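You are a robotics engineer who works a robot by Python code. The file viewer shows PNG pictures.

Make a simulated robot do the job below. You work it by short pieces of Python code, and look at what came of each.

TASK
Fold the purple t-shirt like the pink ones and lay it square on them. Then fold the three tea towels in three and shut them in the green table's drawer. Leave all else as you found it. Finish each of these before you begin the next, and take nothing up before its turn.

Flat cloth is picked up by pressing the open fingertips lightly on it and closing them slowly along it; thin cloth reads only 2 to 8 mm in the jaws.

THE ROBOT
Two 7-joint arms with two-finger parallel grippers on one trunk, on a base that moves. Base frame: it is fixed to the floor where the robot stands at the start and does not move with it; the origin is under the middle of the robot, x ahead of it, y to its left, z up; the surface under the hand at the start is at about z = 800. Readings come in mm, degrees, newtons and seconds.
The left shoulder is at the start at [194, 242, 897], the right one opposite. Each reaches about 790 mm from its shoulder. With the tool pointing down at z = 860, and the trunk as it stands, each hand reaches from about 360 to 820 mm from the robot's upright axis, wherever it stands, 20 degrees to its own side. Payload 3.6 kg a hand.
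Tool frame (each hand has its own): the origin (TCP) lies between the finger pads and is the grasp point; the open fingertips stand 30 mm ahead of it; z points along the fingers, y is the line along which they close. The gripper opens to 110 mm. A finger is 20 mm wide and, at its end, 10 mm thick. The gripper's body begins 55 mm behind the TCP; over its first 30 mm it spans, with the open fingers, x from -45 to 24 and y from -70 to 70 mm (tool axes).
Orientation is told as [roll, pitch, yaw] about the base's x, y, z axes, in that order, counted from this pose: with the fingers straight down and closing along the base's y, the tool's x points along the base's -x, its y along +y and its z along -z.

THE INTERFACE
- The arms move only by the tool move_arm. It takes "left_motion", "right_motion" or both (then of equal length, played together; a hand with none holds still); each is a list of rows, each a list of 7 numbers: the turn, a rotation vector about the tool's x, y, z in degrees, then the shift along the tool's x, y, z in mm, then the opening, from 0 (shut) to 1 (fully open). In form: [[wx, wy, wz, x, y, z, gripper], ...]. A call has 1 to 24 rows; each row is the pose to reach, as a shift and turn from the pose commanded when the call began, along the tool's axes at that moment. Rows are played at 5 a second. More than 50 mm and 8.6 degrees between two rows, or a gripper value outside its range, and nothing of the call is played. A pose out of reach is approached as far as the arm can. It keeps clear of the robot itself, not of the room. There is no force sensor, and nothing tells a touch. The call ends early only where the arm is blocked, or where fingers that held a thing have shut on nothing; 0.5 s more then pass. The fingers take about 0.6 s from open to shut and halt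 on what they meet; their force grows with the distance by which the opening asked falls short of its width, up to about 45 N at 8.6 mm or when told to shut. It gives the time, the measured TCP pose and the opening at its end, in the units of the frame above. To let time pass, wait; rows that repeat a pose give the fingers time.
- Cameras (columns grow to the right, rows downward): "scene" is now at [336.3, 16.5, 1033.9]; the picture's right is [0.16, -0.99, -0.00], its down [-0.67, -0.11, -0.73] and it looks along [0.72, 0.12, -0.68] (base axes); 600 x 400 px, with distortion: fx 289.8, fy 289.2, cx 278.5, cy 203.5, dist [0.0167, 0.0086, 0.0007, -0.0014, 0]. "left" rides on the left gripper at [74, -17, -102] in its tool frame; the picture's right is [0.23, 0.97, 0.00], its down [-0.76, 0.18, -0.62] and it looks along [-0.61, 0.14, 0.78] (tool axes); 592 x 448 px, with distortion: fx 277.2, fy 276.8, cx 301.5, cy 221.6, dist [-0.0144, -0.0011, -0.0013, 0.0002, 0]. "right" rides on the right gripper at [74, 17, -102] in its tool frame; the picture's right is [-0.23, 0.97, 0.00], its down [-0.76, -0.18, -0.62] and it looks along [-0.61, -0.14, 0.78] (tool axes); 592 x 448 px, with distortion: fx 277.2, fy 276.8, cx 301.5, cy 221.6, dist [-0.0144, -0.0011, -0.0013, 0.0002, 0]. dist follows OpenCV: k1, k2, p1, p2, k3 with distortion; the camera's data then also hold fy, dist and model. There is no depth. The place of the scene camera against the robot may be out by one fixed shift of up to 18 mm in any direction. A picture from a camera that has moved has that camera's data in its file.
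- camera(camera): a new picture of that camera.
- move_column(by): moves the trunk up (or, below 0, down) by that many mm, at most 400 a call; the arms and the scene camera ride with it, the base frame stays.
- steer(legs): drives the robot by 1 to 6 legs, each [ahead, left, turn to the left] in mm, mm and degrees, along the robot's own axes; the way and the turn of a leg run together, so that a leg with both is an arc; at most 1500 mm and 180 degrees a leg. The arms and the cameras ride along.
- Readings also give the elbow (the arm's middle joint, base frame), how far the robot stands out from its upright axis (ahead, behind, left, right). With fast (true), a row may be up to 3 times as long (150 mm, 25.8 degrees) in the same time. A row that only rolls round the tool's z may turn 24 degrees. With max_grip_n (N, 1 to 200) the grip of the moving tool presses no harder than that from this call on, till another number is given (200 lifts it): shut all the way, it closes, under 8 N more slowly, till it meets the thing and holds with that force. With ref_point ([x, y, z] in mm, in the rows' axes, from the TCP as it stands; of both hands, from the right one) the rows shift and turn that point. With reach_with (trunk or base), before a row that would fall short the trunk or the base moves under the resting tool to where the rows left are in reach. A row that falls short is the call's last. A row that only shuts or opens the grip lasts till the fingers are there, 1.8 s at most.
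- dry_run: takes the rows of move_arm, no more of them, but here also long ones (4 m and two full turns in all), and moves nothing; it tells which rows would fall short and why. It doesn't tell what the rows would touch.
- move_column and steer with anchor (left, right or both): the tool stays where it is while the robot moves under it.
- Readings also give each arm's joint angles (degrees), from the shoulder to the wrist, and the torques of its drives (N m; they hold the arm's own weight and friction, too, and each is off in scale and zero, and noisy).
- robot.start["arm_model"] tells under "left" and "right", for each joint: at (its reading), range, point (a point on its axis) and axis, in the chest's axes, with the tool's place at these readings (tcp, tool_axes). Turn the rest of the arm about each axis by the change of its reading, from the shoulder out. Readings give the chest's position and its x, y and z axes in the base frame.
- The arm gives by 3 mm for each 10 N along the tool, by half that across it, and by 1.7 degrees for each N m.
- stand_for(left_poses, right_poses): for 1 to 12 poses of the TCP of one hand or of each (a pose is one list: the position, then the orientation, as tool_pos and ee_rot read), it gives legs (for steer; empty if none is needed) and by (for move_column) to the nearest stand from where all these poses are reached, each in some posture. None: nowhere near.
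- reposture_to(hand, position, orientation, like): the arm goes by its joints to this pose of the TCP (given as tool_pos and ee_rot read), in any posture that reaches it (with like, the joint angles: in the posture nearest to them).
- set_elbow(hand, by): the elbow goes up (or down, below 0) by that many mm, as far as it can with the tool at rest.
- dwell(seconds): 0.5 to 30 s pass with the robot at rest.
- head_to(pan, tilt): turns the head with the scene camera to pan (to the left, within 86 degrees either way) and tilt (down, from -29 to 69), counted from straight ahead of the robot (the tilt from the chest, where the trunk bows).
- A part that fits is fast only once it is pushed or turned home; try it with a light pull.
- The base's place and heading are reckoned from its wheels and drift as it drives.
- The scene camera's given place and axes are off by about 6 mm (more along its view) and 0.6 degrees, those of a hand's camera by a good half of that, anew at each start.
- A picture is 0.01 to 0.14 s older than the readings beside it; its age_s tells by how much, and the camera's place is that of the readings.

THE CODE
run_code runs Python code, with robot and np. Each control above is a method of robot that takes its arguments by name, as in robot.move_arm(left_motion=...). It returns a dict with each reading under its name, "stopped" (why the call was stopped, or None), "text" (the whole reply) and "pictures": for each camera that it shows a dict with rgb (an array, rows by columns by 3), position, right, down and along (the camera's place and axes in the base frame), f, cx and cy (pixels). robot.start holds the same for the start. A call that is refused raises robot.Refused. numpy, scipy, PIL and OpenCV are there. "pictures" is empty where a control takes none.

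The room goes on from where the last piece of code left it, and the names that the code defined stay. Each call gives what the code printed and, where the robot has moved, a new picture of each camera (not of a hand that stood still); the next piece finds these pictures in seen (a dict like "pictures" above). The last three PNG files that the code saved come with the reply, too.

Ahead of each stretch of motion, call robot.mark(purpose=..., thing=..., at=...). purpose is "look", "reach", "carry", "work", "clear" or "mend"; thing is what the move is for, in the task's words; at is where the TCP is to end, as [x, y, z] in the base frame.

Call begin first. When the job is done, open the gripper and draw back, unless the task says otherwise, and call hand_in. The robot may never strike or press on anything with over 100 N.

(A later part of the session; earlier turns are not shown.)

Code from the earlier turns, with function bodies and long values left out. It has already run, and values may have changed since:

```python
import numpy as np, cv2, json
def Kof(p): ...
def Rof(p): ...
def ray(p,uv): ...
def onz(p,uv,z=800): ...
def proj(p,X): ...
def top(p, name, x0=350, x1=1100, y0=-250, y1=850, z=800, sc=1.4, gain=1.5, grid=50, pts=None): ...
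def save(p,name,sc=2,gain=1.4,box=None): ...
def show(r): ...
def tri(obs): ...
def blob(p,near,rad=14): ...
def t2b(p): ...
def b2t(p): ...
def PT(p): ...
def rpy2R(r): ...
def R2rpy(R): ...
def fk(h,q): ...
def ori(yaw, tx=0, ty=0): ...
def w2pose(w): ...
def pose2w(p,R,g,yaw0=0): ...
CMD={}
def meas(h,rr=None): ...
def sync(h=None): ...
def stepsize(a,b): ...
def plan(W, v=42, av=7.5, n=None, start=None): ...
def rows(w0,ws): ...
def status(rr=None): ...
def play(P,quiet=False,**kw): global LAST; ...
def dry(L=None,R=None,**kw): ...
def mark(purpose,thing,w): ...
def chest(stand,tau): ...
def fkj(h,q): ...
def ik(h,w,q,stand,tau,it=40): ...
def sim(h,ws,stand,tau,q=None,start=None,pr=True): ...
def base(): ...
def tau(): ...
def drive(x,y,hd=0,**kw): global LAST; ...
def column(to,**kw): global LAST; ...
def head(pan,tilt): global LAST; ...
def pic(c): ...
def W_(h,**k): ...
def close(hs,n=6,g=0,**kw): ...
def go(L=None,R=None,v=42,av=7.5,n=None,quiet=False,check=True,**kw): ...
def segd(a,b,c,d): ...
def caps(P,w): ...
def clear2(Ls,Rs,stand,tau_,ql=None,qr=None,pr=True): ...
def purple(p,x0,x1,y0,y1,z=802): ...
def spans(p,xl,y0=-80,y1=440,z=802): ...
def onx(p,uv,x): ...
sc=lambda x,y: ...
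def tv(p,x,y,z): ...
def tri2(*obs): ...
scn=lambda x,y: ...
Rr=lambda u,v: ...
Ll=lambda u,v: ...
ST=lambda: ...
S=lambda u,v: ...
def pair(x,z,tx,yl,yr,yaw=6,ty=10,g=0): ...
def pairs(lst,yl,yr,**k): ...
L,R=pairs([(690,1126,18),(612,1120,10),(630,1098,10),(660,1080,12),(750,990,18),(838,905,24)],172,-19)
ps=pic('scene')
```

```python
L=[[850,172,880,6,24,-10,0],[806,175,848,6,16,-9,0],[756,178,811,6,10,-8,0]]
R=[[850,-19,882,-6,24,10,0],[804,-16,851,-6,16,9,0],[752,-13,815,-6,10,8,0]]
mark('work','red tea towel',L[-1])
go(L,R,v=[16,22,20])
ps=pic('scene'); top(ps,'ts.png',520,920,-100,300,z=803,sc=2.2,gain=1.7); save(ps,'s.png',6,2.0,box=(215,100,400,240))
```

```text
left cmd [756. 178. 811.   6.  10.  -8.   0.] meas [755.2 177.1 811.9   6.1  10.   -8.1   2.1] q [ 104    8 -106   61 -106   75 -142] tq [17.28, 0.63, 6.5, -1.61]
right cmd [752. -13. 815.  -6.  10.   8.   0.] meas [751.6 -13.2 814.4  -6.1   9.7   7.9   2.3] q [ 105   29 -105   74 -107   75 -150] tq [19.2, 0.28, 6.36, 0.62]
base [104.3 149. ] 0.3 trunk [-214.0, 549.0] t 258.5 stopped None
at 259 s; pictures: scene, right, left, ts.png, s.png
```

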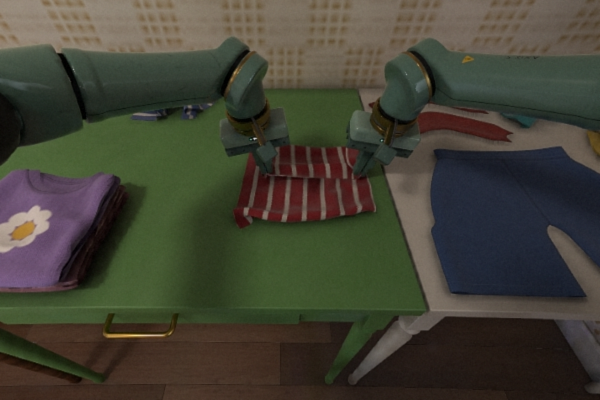

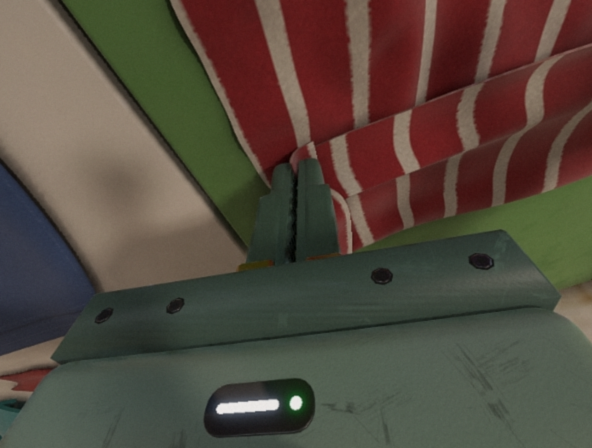

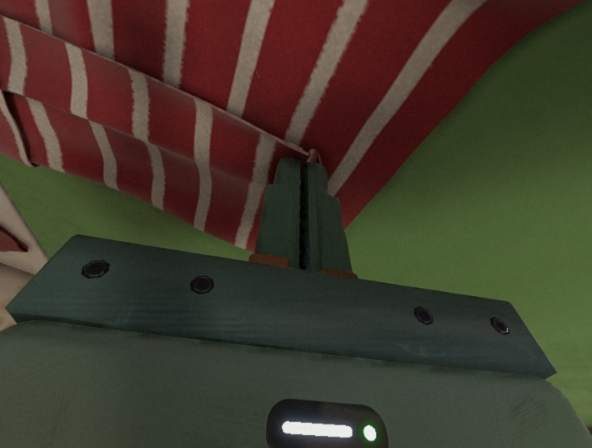

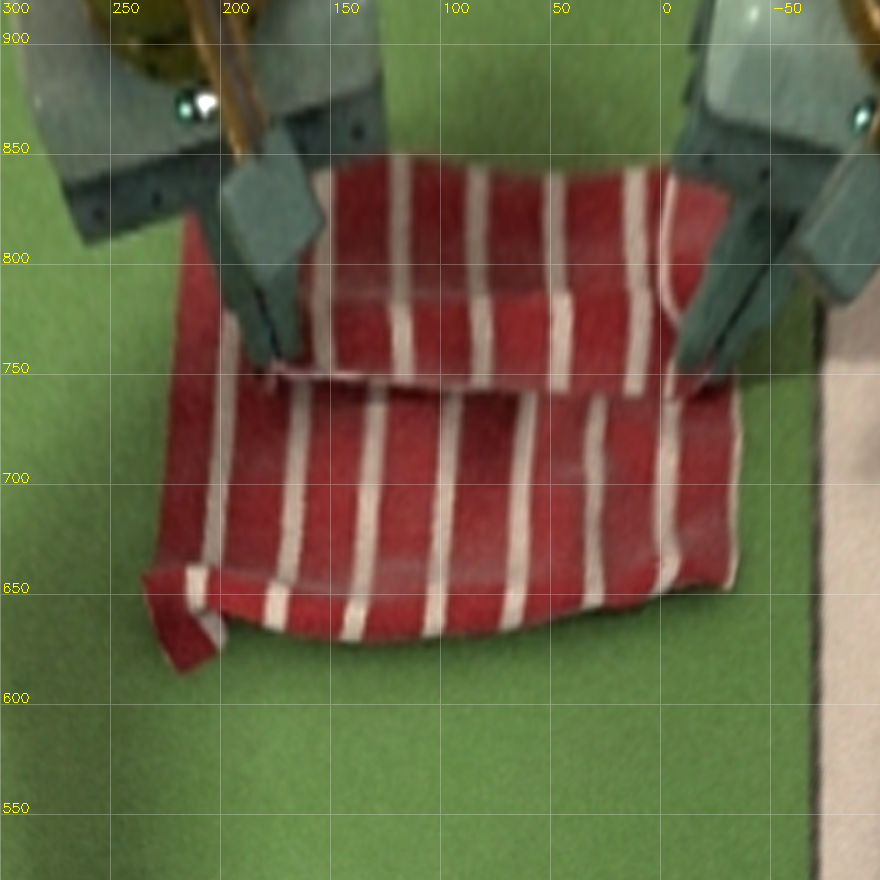

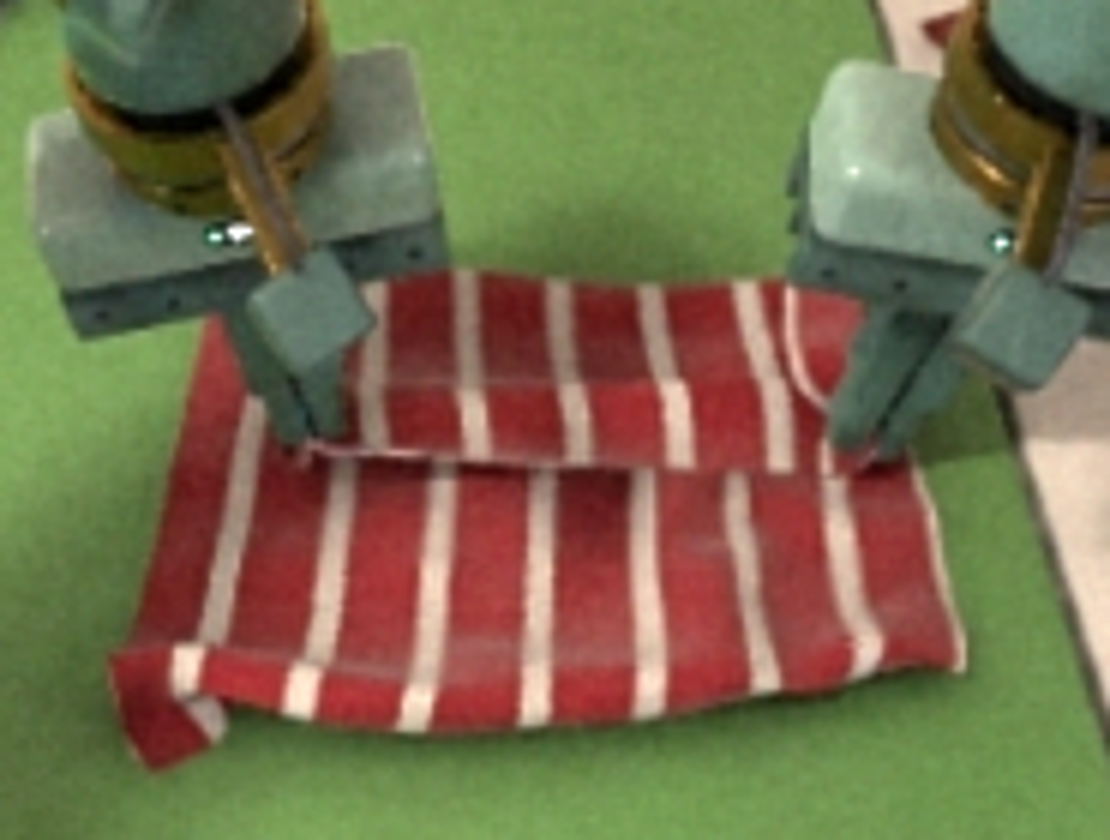

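```python
L=[[748,190,807,6,8,-6,0]]; R=[[744,-2,811,-6,8,6,0]]
go(L,R,v=8,quiet=True)
L=[[748,191,809,6,8,-6,14],[746,193,826,6,8,-5,26],[700,205,880,4,4,-2,32],[655,215,885,2,0,0,32]]
R=[[744,-3,813,-6,8,6,14],[742,-5,830,-6,8,5,26],[705,-12,882,-4,4,2,32],[665,-15,888,-2,0,0,32]]
mark('reach','red tea towel',L[-1])
go(L,R,v=[10,12,35,35],n=[2,2,0,0])
ps=pic('scene'); pl=pic('left'); pr=pic('right')
top(ps,'ts.png',560,900,-90,290,z=803,sc=2.4,gain=1.7); top(pl,'tl.png',560,900,-90,290,z=801,sc=2.4,gain=1.5); top(pr,'tr.png',560,900,-90,290,z=805,sc=2.4,gain=1.4)
```

```text
left cmd [655. 215. 885.   2.   0.   0.  32.] meas [654.8 214.4 885.7   2.3   0.2   0.1  31.4] q [ 118   17 -109   86 -102   92 -141] tq [15.38, 0.72, 7.06, -2.15]
right cmd [665. -15. 888.  -2.   0.   0.  32.] meas [664.4 -16.  888.   -2.2  -0.2  -0.2  31.5] q [ 119   32 -110   90 -105   94 -150] tq [16.76, -1.42, 6.82, -0.52]
base [104.3 149. ] 0.3 trunk [-214.0, 549.0] t 262.0 stopped None
at 262 s; pictures: scene, right, left, ts.png, tl.png, tr.png
```

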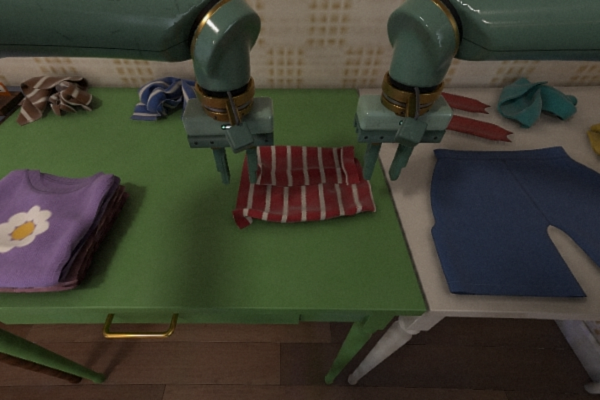

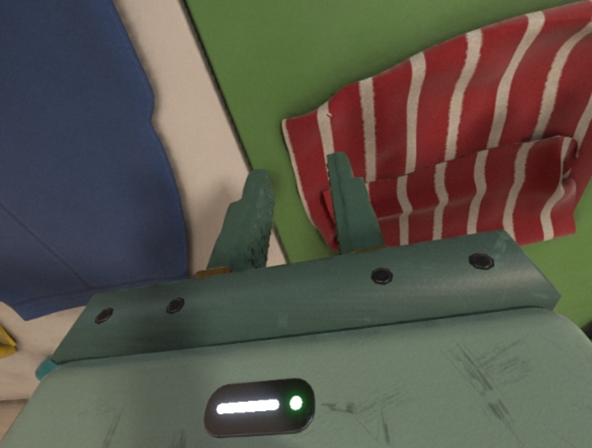

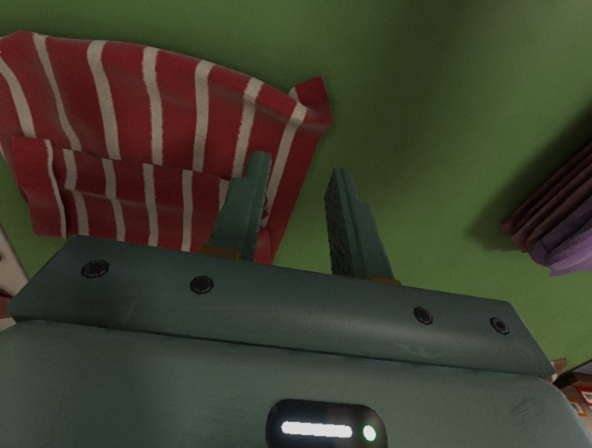

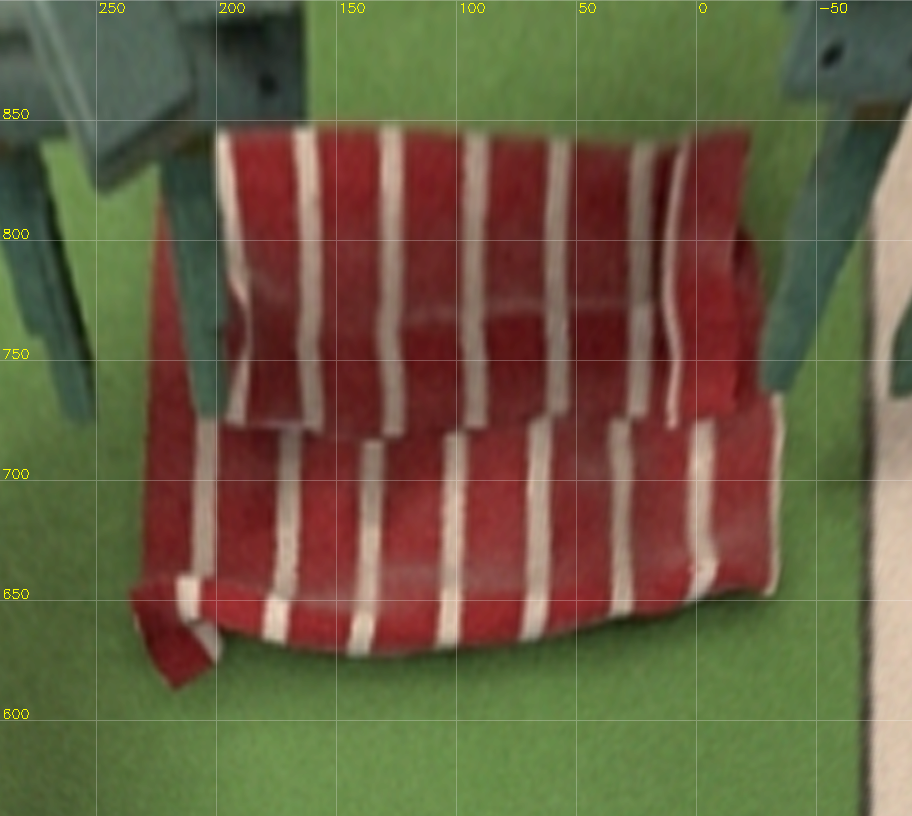

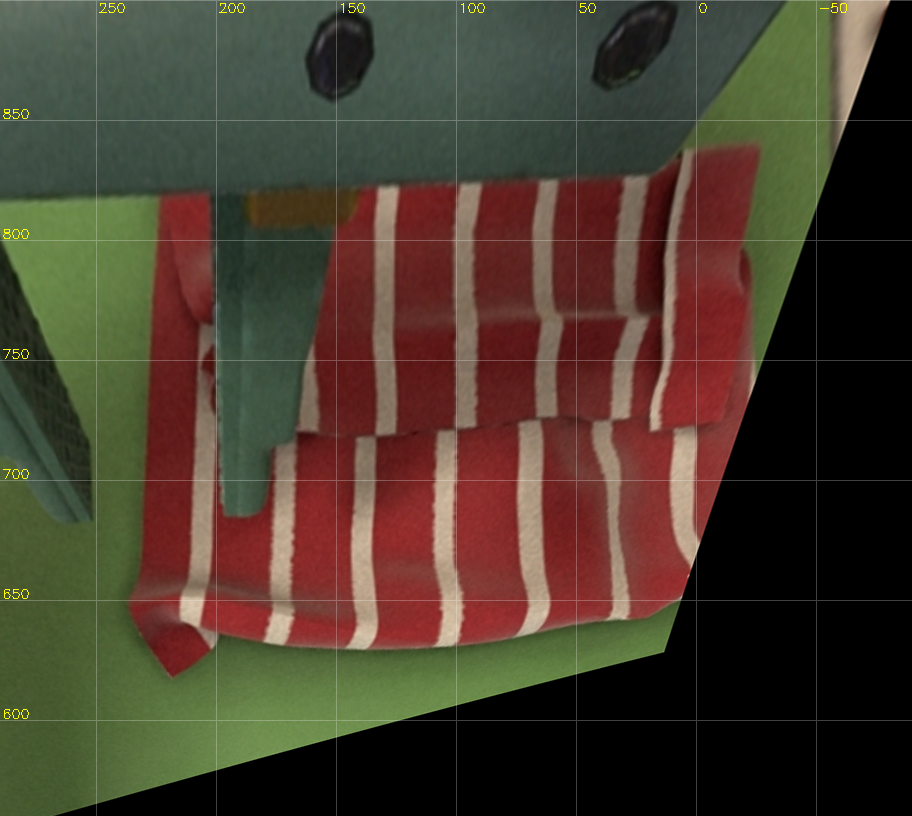

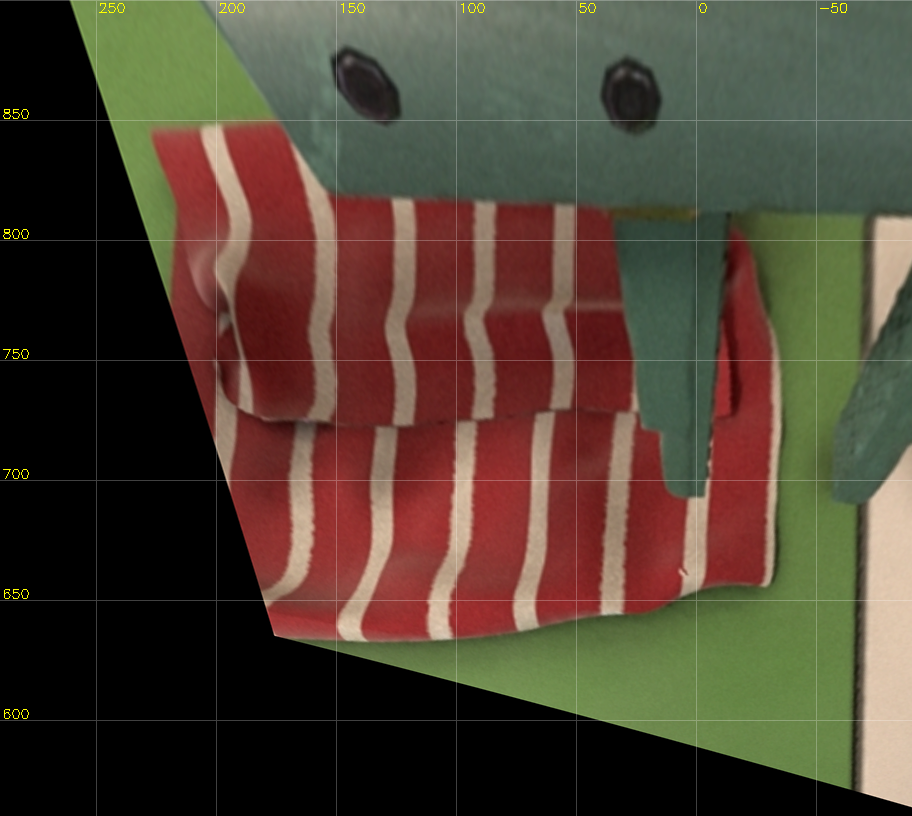

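```python
save(pl,'l.png',6,2.0,box=(190,40,350,170)); save(pr,'r.png',6,1.7,box=(260,40,430,170))
# height of the ridge
def near(p,xyz,z): return proj(p,np.array([xyz[0],xyz[1],z]))
for a,b in [((631,140),(634,143)),((634,68),(638,70)),((643,32),(645,35))]:
    print(tri([(pl,near(pl,a,801)),(pr,near(pr,b,805))]))
print(tri([(pl,near(pl,(618,218),801)),(ps,near(ps,(613,217),803))]))
print(tri([(pl,near(pl,(650,236),801)),(ps,near(ps,(653,236),803))]))
print(tri([(pr,near(pr,(656,-31),805)),(ps,near(ps,(652,-32),803))]))
```

```text
(array([631.6, 141.4, 806.9]), [1.9, 1.9])
(array([635.6,  69.9, 804.6]), [2.4, 2.4])
(array([643.4,  34.9, 805.1]), [1.5, 1.5])
(array([619.2, 218.6, 794.2]), [0.2, 0.2])
(array([647. , 234.3, 810.6]), [0.1, 0.1])
(array([658. , -33.6, 796.3]), [1.4, 1.4])
at 262 s; pictures: l.png, r.png
```

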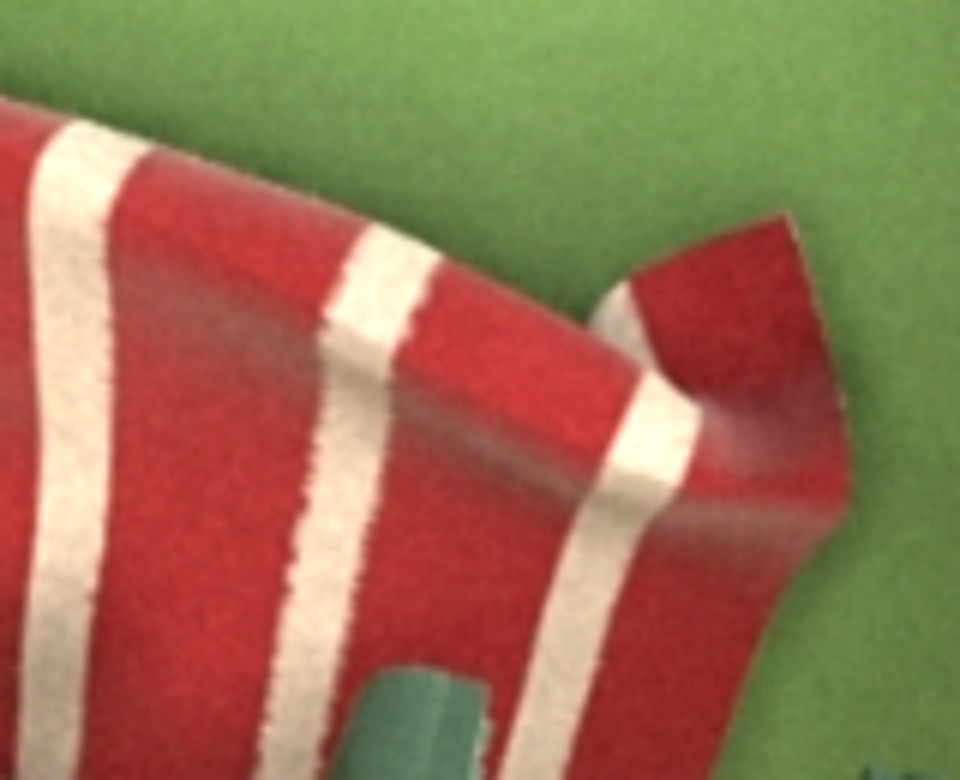

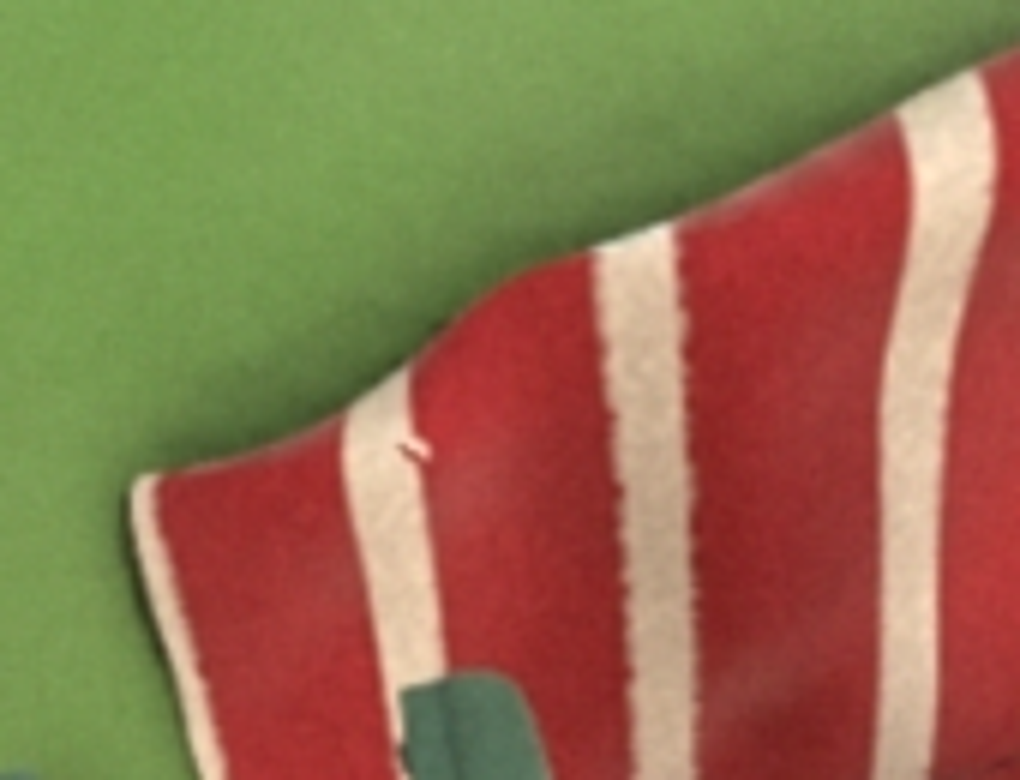

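```python
def pr90(x,z,tx,yl,yr,g=0,ty=12,dz=5): return [x,yl,z,90,tx,-ty,g],[x,yr,z+dz,-90,tx,ty,g]
seq=[(830,860,-4),(830,797,-5),(760,930,0),(560,1055,0),(560,1020,0),(660,905,0),(540,815,-5)]
o=[pr90(*a,195,0) for a in seq]; L=[a for a,b in o]; R=[b for a,b in o]
for st,t in [((104,149,0),214),((104,149,0),130),((150,110,0),214),((150,110,0),180),((135,110,0),160),((120,110,0),130)]:
    clear2(L,R,st,t)
```

```text
(104, 149, 0) 214 [(46, 25, 55, 189, 602, 602), (90, 31, 55, 210, 598, 602), (21, 0, 55, 168, 601, 554), (0, 0, 55, 139, 418, 396), (0, 0, 55, 153, 405, 381), (0, 0, 55, 266, 474, 453), (0, 0, 55, 228, 385, 357)]
(104, 149, 0) 130 [(12, 0, 55, 156, 603, 603), (13, 0, 55, 162, 601, 603), (37, 50, 55, 122, 601, 601), (0, 0, 55, 77, 434, 413), (0, 0, 55, 78, 414, 391), (0, 0, 55, 203, 452, 431), (0, 0, 55, 139, 346, 316)]
(150, 110, 0) 214 [(0, 0, 55, 224, 599, 595), (4, 1, 55, 220, 603, 603), (0, 0, 55, 276, 518, 513), (0, 0, 55, 114, 367, 363), (0, 0, 55, 128, 352, 347), (0, 0, 55, 245, 419, 413), (0, 0, 55, 206, 329, 320)]
(150, 110, 0) 180 [(0, 0, 55, 235, 584, 580), (0, 0, 55, 242, 590, 585), (0, 0, 55, 264, 508, 504), (0, 0, 55, 85, 373, 369), (0, 0, 55, 95, 355, 350), (0, 0, 55, 218, 408, 403), (0, 0, 55, 169, 309, 301)]
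(135, 110, 0) 160 [(0, 0, 55, 219, 591, 587), (0, 0, 55, 227, 594, 590), (0, 0, 55, 257, 517, 514), (0, 0, 55, 84, 390, 386), (0, 0, 55, 90, 370, 366), (0, 0, 55, 216, 417, 412), (0, 0, 55, 160, 314, 306)]
(120, 110, 0) 130 [(0, 0, 55, 202, 595, 592), (0, 0, 55, 214, 596, 591), (0, 0, 55, 246, 526, 523), (0, 0, 55, 80, 410, 407), (0, 0, 55, 81, 389, 385), (0, 0, 55, 200, 426, 422), (0, 0, 55, 142, 316, 309)]
at 262 s; pictures: none, as the robot has not moved
```

```python
mark('reach','red tea towel',[830,195,850,90,-4,-12,38])
drive(156,110)
status()
L=[[770,198,880,50,-1,-7,36],[828,195,848,90,-3,-12,38]]; R=[[775,-15,884,-50,-1,7,36],[828,0,852,-90,-3,12,38]]
go(L,R)
ps=pic('scene'); pl=pic('left'); pr=pic('right')
top(pl,'tl.png',700,900,100,300,z=803,sc=4,gain=1.7,grid=20); top(pr,'tr.png',700,900,-90,110,z=807,sc=4,gain=1.5,grid=20)
```

```text
left cmd [706.3 169.2 885.8   1.5  -0.    0.1  32. ] meas [706.3 169.2 885.8   1.5  -0.    0.1  31.4] q [ 118   17 -109   85 -102   92 -141] tq [15.69, 0.89, 7.36, -2.11]
right cmd [714.5 -61.1 887.7  -2.7  -0.2  -0.1  32. ] meas [714.5 -61.1 887.7  -2.7  -0.2  -0.1  31.5] q [ 119   32 -110   90 -105   94 -151] tq [17.36, -1.19, 7.01, 0.06]
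base [149.6 110. ] 0.0 trunk [-214.0, 549.0] t 263.8 stopped None
left cmd [706.3 169.2 885.8   1.5  -0.    0.1  32. ] meas [706.3 169.2 885.8   1.5  -0.    0.1  31.4] q [ 118   17 -109   85 -102   92 -141] tq [15.69, 0.89, 7.36, -2.11]
right cmd [714.5 -61.1 887.7  -2.7  -0.2  -0.1  32. ] meas [714.5 -61.1 887.7  -2.7  -0.2  -0.1  31.5] q [ 119   32 -110   90 -105   94 -151] tq [17.36, -1.19, 7.01, 0.06]
base [149.6 110. ] 0.0 trunk [-214.0, 549.0] t 263.8 stopped None
left cmd [828. 195. 848.  90.  -3. -12.  38.] meas [827.  195.1 847.9  90.1  -3.1 -12.1  37.4] q [ 104    6 -104   35  -95   96  -92] tq [18.73, 1.49, 4.31, -1.02]
right cmd [828.   0. 852. -90.  -3.  12.  38.] meas [827.   -0.2 852.1 -90.   -3.   11.8  37.6] q [ 104    8 -101   36  -98   98  -94] tq [21.66, -0.23, 4.27, 0.52]
base [149.5 109.9] 0.0 trunk [-214.0, 549.0] t 267.0 stopped None
at 267 s; pictures: scene, right, left, tl.png, tr.png
```

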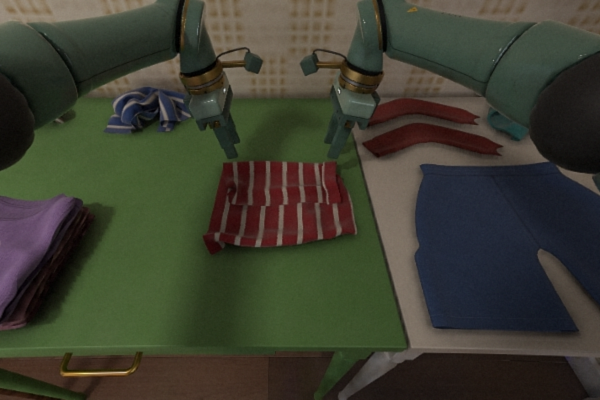

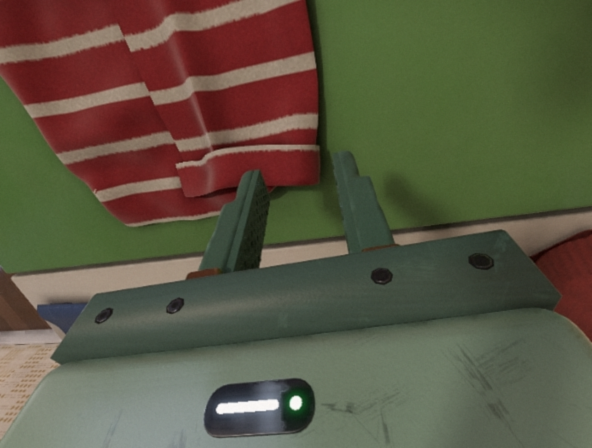

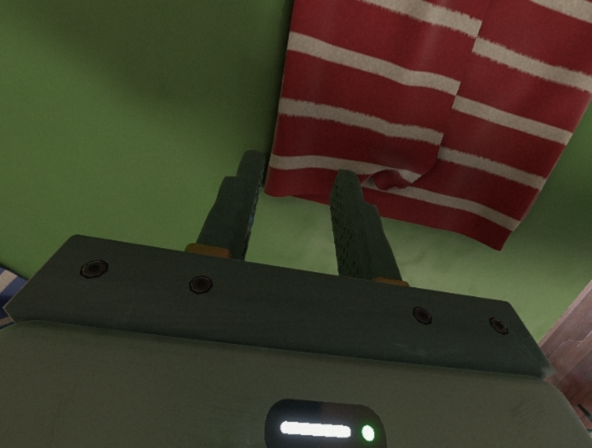

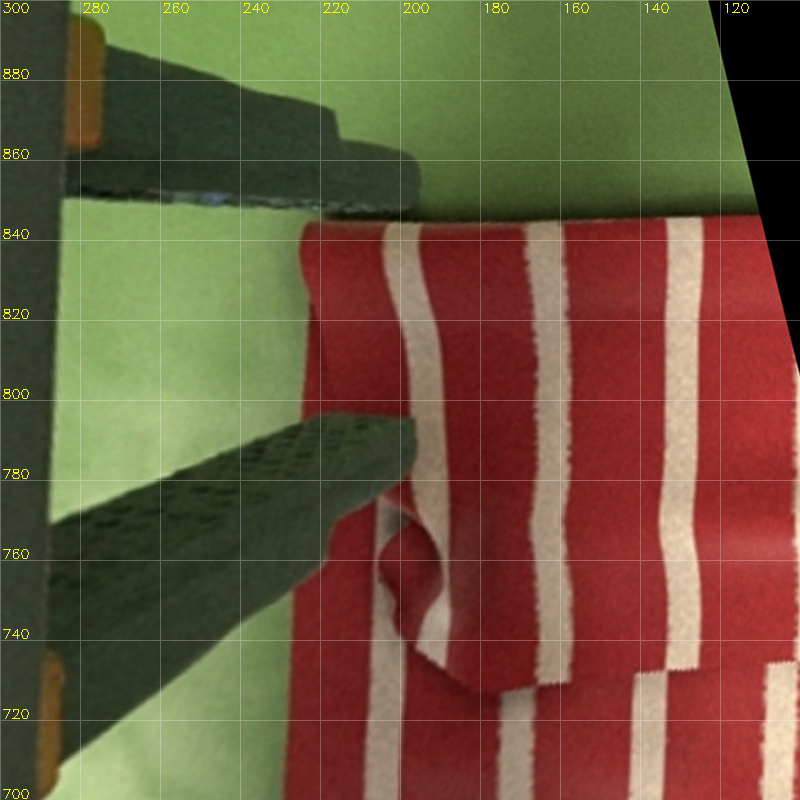

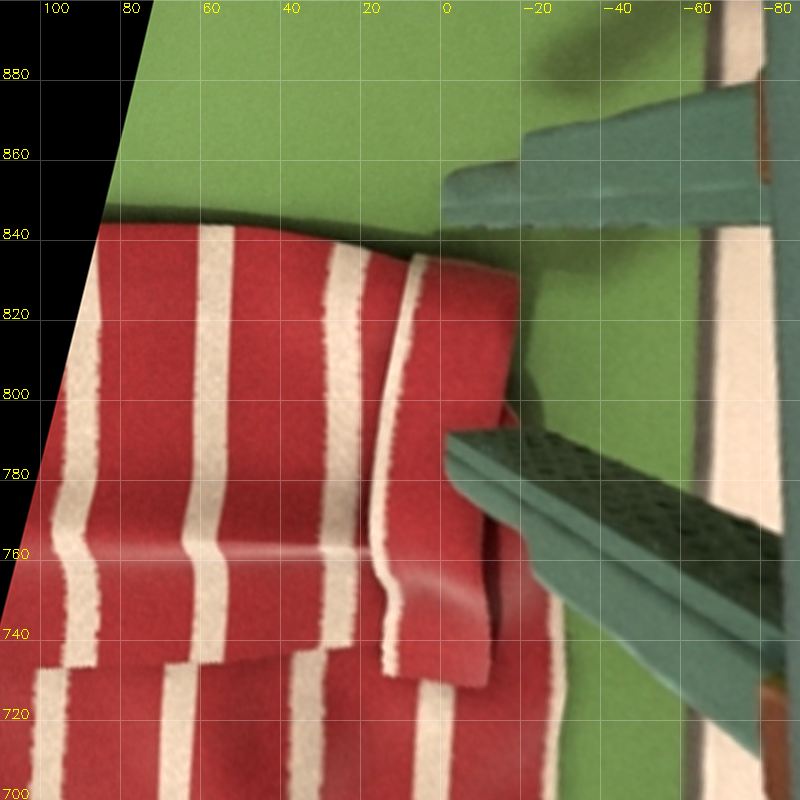

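```python
L=[[831,195,815,90,-4,-10,38],[831,195,797,90,-4,-9,38]]; R=[[824,3,820,-90,-4,10,38],[823,3,803,-90,-4,9,38]]
mark('reach','red tea towel',L[-1])
go(L,R,v=[20,10])
close(['left','right'],6)
pl=pic('left'); pr=pic('right'); save(pl,'l.png',3,1.8,box=(170,60,420,280)); save(pr,'r.png',3,1.6,box=(170,60,420,280))
```

```text
left cmd [831. 195. 797.  90.  -4.  -9.  38.] meas [830.4 195.4 797.4  90.2  -3.8  -9.1  37.4] q [  98   -4 -106   15  -96   97 -102] tq [18.44, 0.04, 2.3, -1.51]
right cmd [823.   3. 803. -90.  -4.   9.  38.] meas [822.6   3.6 803.3 -90.   -3.8   9.   37.6] q [ 100    4 -103   31  -99   95  -94] tq [20.14, -0.37, 3.58, 0.3]
base [149.6 109.9] 0.0 trunk [-214.0, 549.0] t 268.8 stopped None
left cmd [831. 195. 797.  90.  -4.  -9.   0.] meas [829.5 195.4 797.8  90.3  -4.   -9.1   2.1] q [  98   -4 -106   14  -96   98 -103] tq [18.33, 0.7, 2.08, -1.52]
right cmd [823.   3. 803. -90.  -4.   9.   0.] meas [822.5   3.3 805.9 -90.1  -4.1   8.9   6.5] q [ 100    3 -103   29  -99   96  -95] tq [17.39, -0.7, 2.44, 0.37]
base [149.6 109.9] 0.0 trunk [-214.0, 549.0] t 272.2 stopped None
at 272 s; pictures: scene, right, left, l.png, r.png
```

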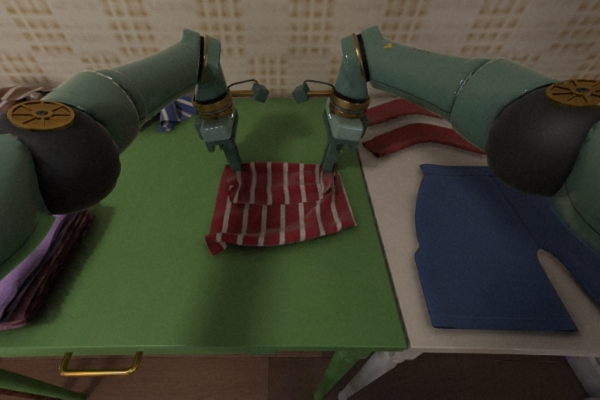

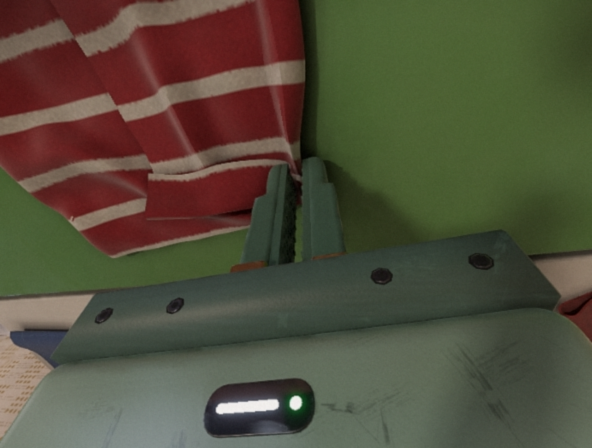

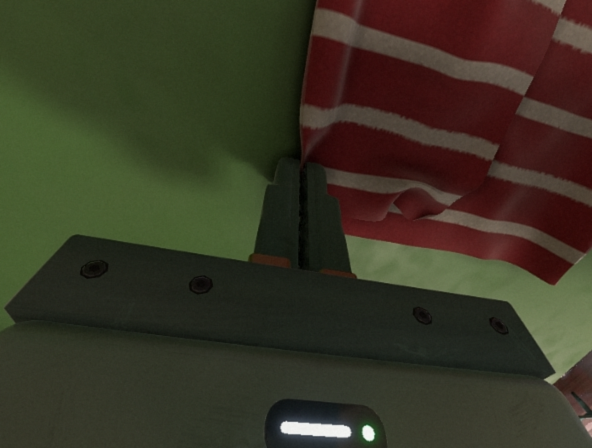

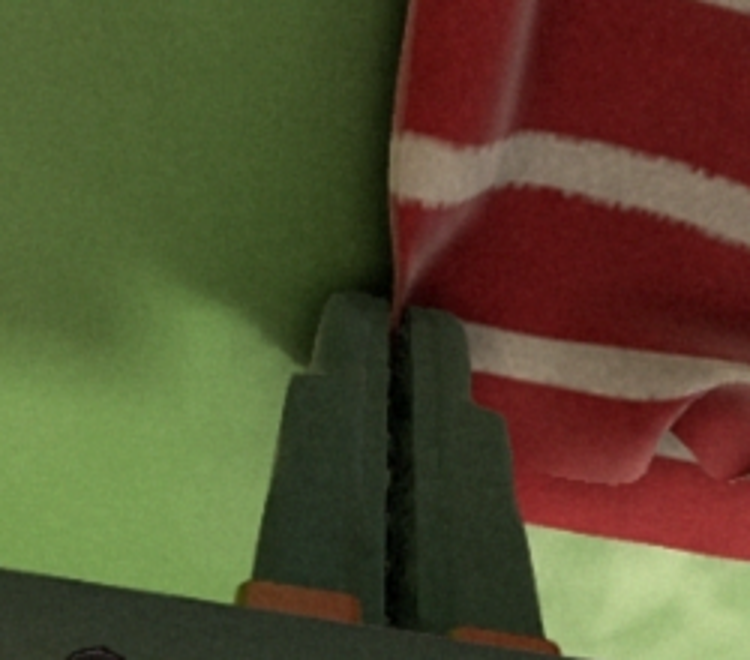

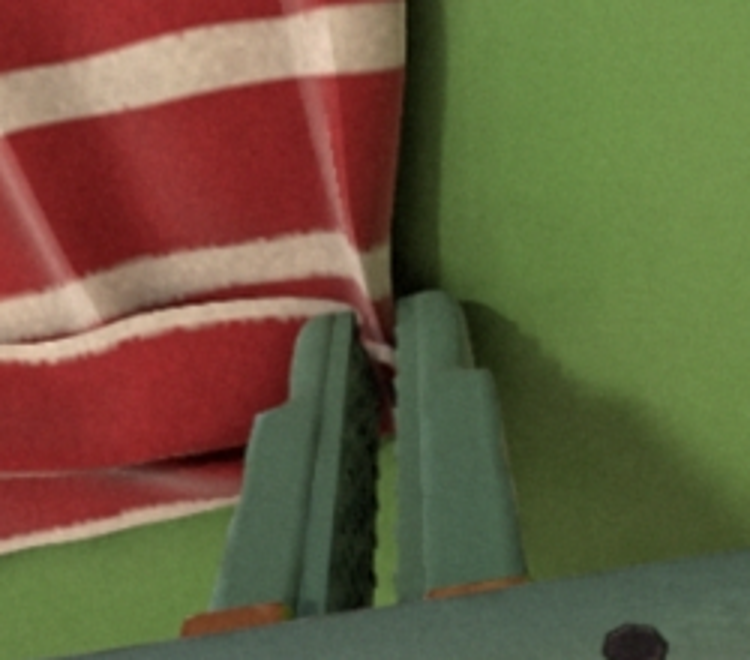

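```python
L=[[800,195,860,90,0,-10,0],[715,192,1000,90,3,-11,0],[640,188,1062,90,4,-12,0],[545,186,1066,90,4,-12,0]]
R=[[796,3,865,-90,0,10,0],[713,0,1005,-90,3,11,0],[640,-4,1067,-90,4,12,0],[545,-6,1071,-90,4,12,0]]
clear2(L,R,ST(),214)
mark('work','red tea towel',L[-1])
go(L,R,v=[30,42,40,30])
ps=pic('scene'); save(ps,'s.png',2.2,1.7,box=(100,0,550,400))
```

```text
(np.float64(149.62247885719825), np.float64(109.87521932004168), np.float64(0.0)) 214 [(0, 0, 42, 265, 557, 548), (0, 0, 47, 249, 478, 471), (0, 0, 52, 173, 427, 421), (0, 0, 52, 89, 351, 343)]
left cmd [ 545.  186. 1066.   90.    4.  -12.    0.] meas [ 544.2  185.6 1065.8   90.2    4.1  -12.     2.1] q [136  38 -88 121 -90 100 -34] tq [10.28, 0.11, 5.51, -3.85]
right cmd [ 545.   -6. 1071.  -90.    4.   12.    0.] meas [ 543.6   -6.4 1070.9  -89.9    4.1   12.     3.8] q [134  43 -84 122 -93 106 -41] tq [10.99, -1.34, 5.29, -1.95]
base [149.6 109.9] 0.0 trunk [-214.0, 549.0] t 275.4 stopped None
at 276 s; pictures: scene, right, left, s.png
```

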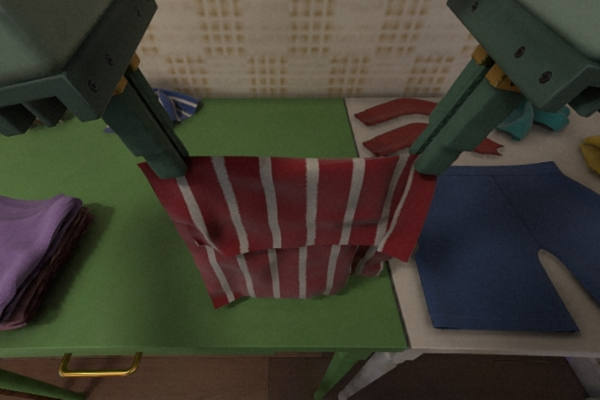

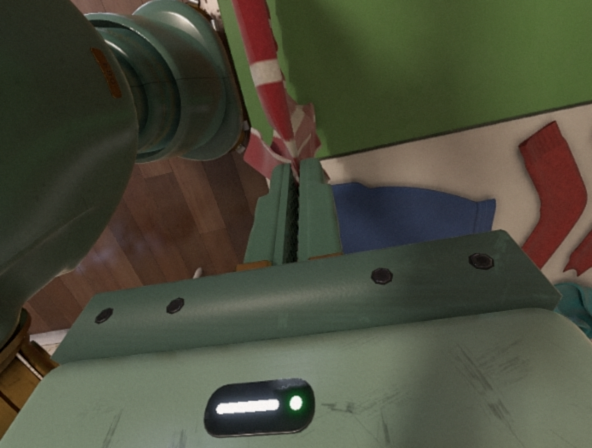

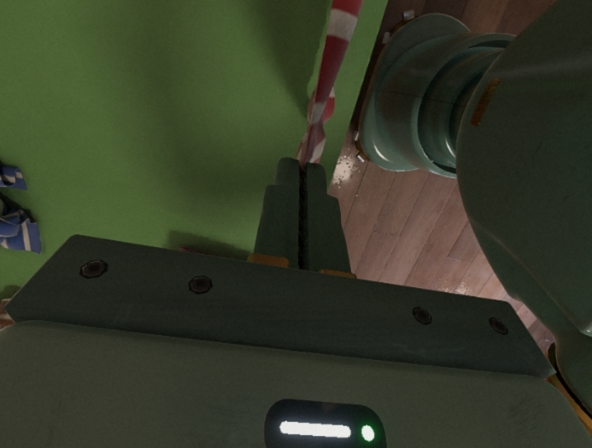

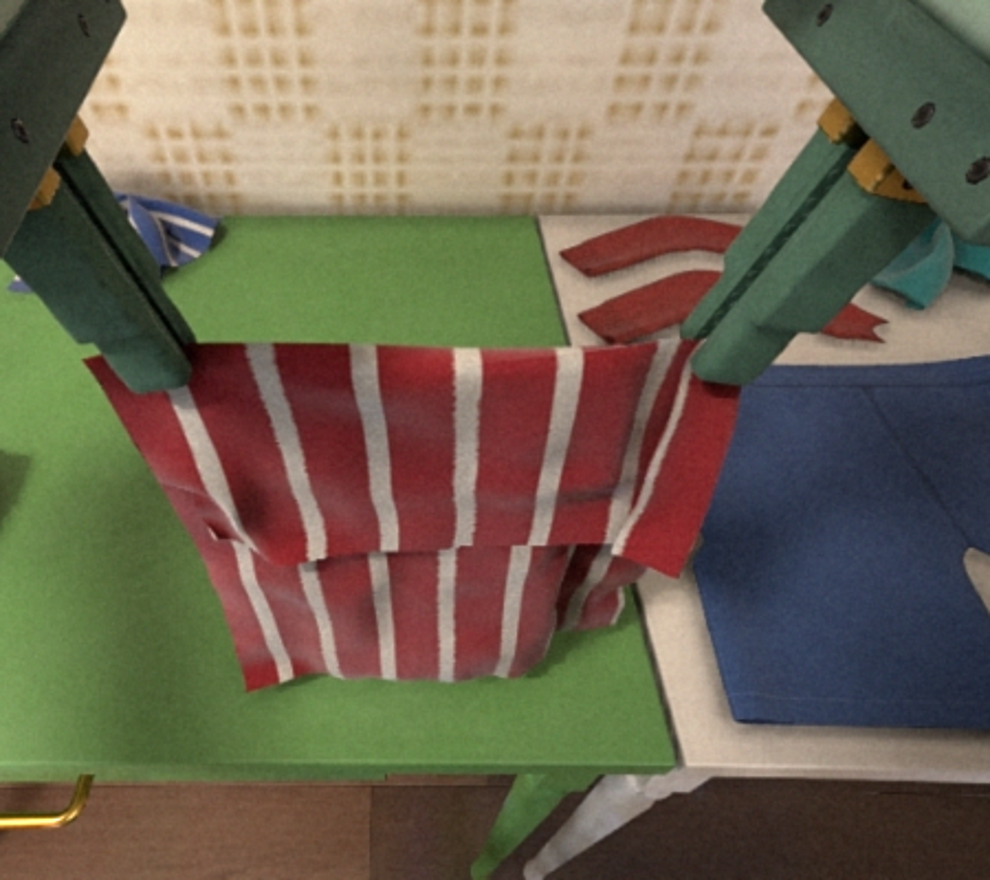

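```python
pl=pic('left'); pr=pic('right')
S=lambda u,v:(100+u/2.2,v/2.2)
for uv in [(246,690),(335,677),(450,681),(505,677),(555,632),(618,624),(310,560),(460,548),(618,553),(680,575)]:
    print(uv,'x=545:',onx(ps,S(*uv),540),' z=802:',onz(ps,S(*uv),802))
save(pr,'r.png',6,1.9,box=(225,40,345,190)); save(pl,'l.png',6,2.0,box=(270,40,370,180)); save(ps,'s.png',5,2.0,box=(185,210,430,330))
```

```text
(246, 690) x=545: [540.  217.8 731.5]  z=802: [515.4 202.  802. ]
(335, 677) x=545: [540.  147.8 756.9]  z=802: [523.4 143.9 802. ]
(450, 681) x=545: [540.   62.2 747.2]  z=802: [520.2  67.2 802. ]
(505, 677) x=545: [540.   21.9 754.9]  z=802: [522.7  30.3 802. ]
(555, 632) x=545: [540.    0.1 834. ]  z=802: [554.1  -8.5 802. ]
(618, 624) x=545: [540.  -37.5 845.9]  z=802: [559.9 -54.  802. ]
(310, 560) x=545: [540.  149.6 927.5]  z=802: [612.4 167.6 802. ]
(460, 548) x=545: [540.   70.1 939. ]  z=802: [622.2  53.  802. ]
(618, 553) x=545: [540.  -13.9 933.3]  z=802: [617.3 -67.5 802. ]
(680, 575) x=545: [540.  -54.9 909.3]  z=802: [ 598.4 -109.1  802. ]
at 279 s; pictures: r.png, l.png, s.png
```

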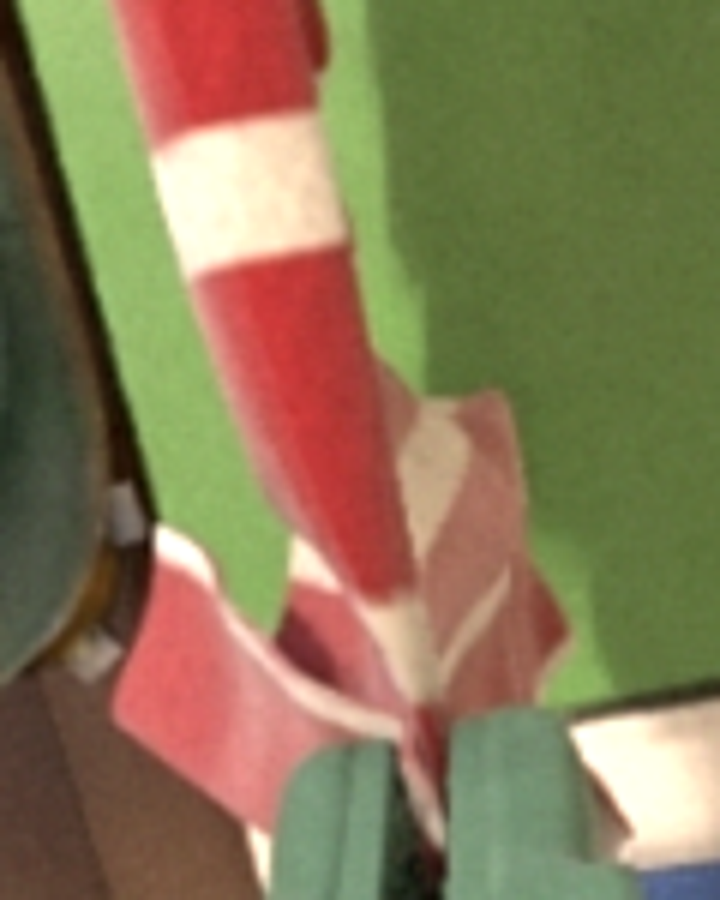

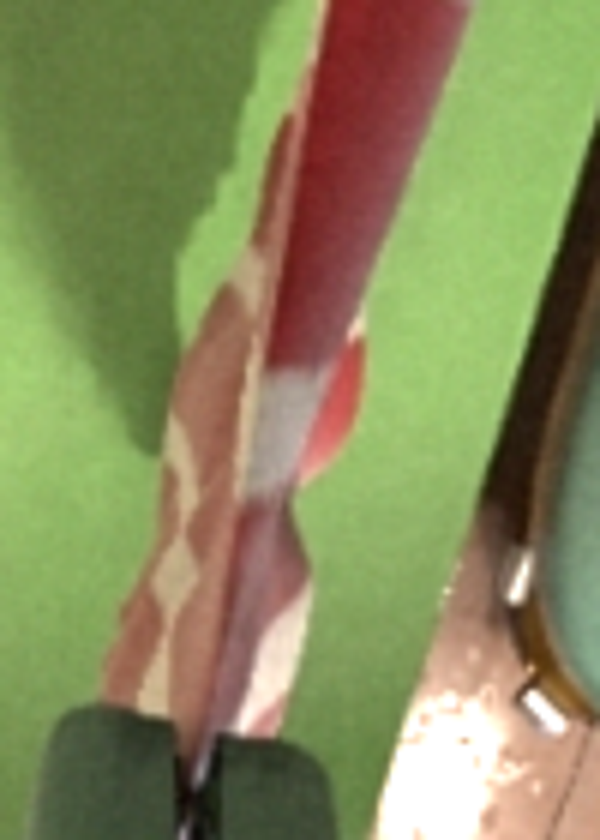

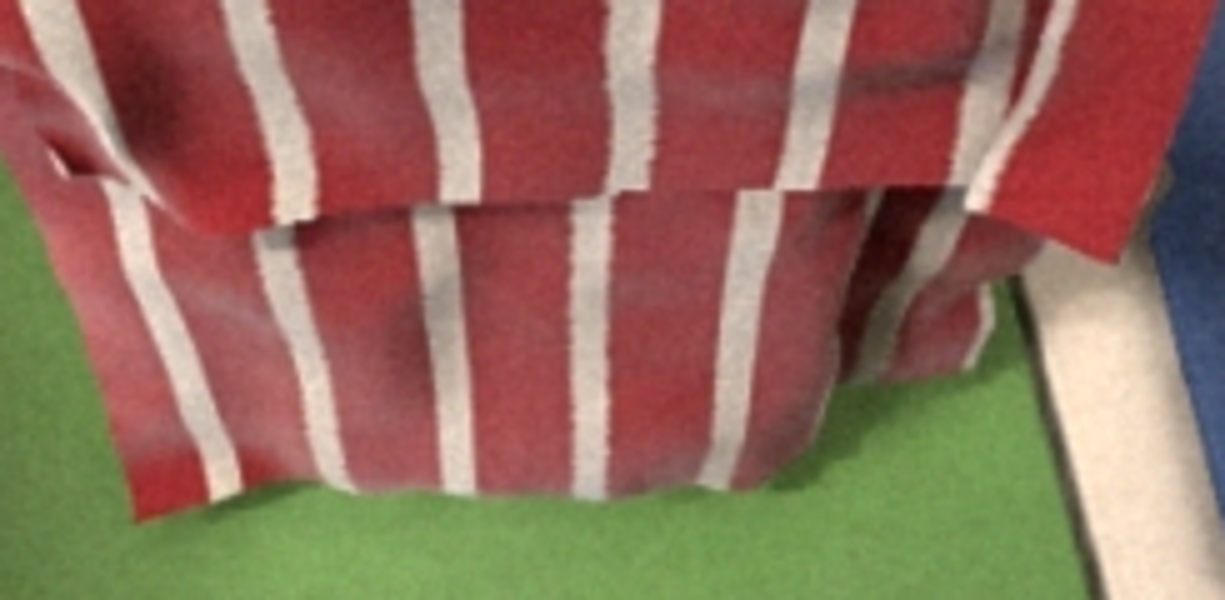

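```python
def p90(lst,yl,yr,ty=12,dz=5,g=0):
    return [[x,yl,z,90,tx,-ty,g] for x,z,tx in lst],[[x,yr,z+dz,-90,tx,ty,g] for x,z,tx in lst]
L,R=p90([(475,1062,-14),(456,1030,-18),(468,1000,-16),(560,975,-6),(668,920,0)],188,-4)
clear2(L,R,ST(),214)
P=dry(L,R)
```

```text
(np.float64(149.62247885719825), np.float64(109.87521932004168), np.float64(0.0)) 214 [(0, 0, 52, 59, 344, 336), (0, 0, 51, 65, 324, 315), (0, 0, 52, 87, 317, 307), (0, 0, 52, 155, 360, 351), (0, 0, 52, 244, 430, 422)]
every row is in reach
at 279 s; pictures: scene
```

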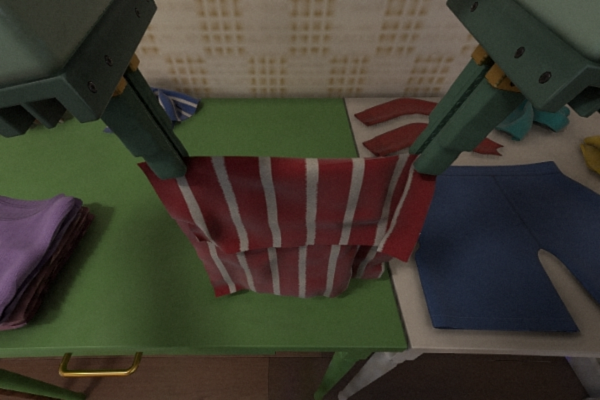

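```python
mark('work','red tea towel',[668,188,920,90,0,-12,0])
drive(40,110)
yl,yr=CMD['left'][1],CMD['right'][1]; x0=CMD['left'][0]; print(x0,yl,yr)
L,R=p90([(x0,1030,2),(x0+20,1000,2),(560,972,2),(668,920,2)],188,-4)
go(L,R,v=[20,20,28,26])
ps=pic('scene'); top(ps,'ts.png',430,770,-90,290,z=803,sc=2.4,gain=1.7)
```

```text
left cmd [ 436.   187.4 1065.3   90.3    4.   -12.1    0. ] meas [ 436.   187.4 1065.3   90.3    4.   -12.1    2.1] q [136  38 -88 121 -90 100 -34] tq [10.87, 0.47, 5.77, -3.68]
right cmd [ 436.2   -4.2 1070.7  -89.8    3.9   12.     0. ] meas [ 436.2   -4.2 1070.7  -89.8    3.9   12.     3.8] q [133  43 -84 122 -93 106 -41] tq [11.51, -1.08, 5.42, -1.91]
base [ 48.4 109. ] -0.1 trunk [-213.0, 550.0] t 280.4 stopped None
435.99282114169256 187.3673171514248 -4.237149119380853
left cmd [668. 188. 920.  90.   2. -12.   0.] meas [667.6 188.3 920.1  90.    2.  -12.1   2.1] q [ 115   21 -102   71  -98   90  -69] tq [17.56, 1.38, 7.18, -1.31]
right cmd [668.  -4. 925. -90.   2.  12.   0.] meas [667.8  -4.4 925.2 -90.    2.   12.    3.8] q [ 113   25  -98   72 -102   94  -73] tq [19.32, -0.1, 7.04, 0.49]
base [ 48.4 109. ] -0.1 trunk [-213.0, 550.0] t 283.7 stopped None
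at 284 s; pictures: scene, right, left, ts.png
```

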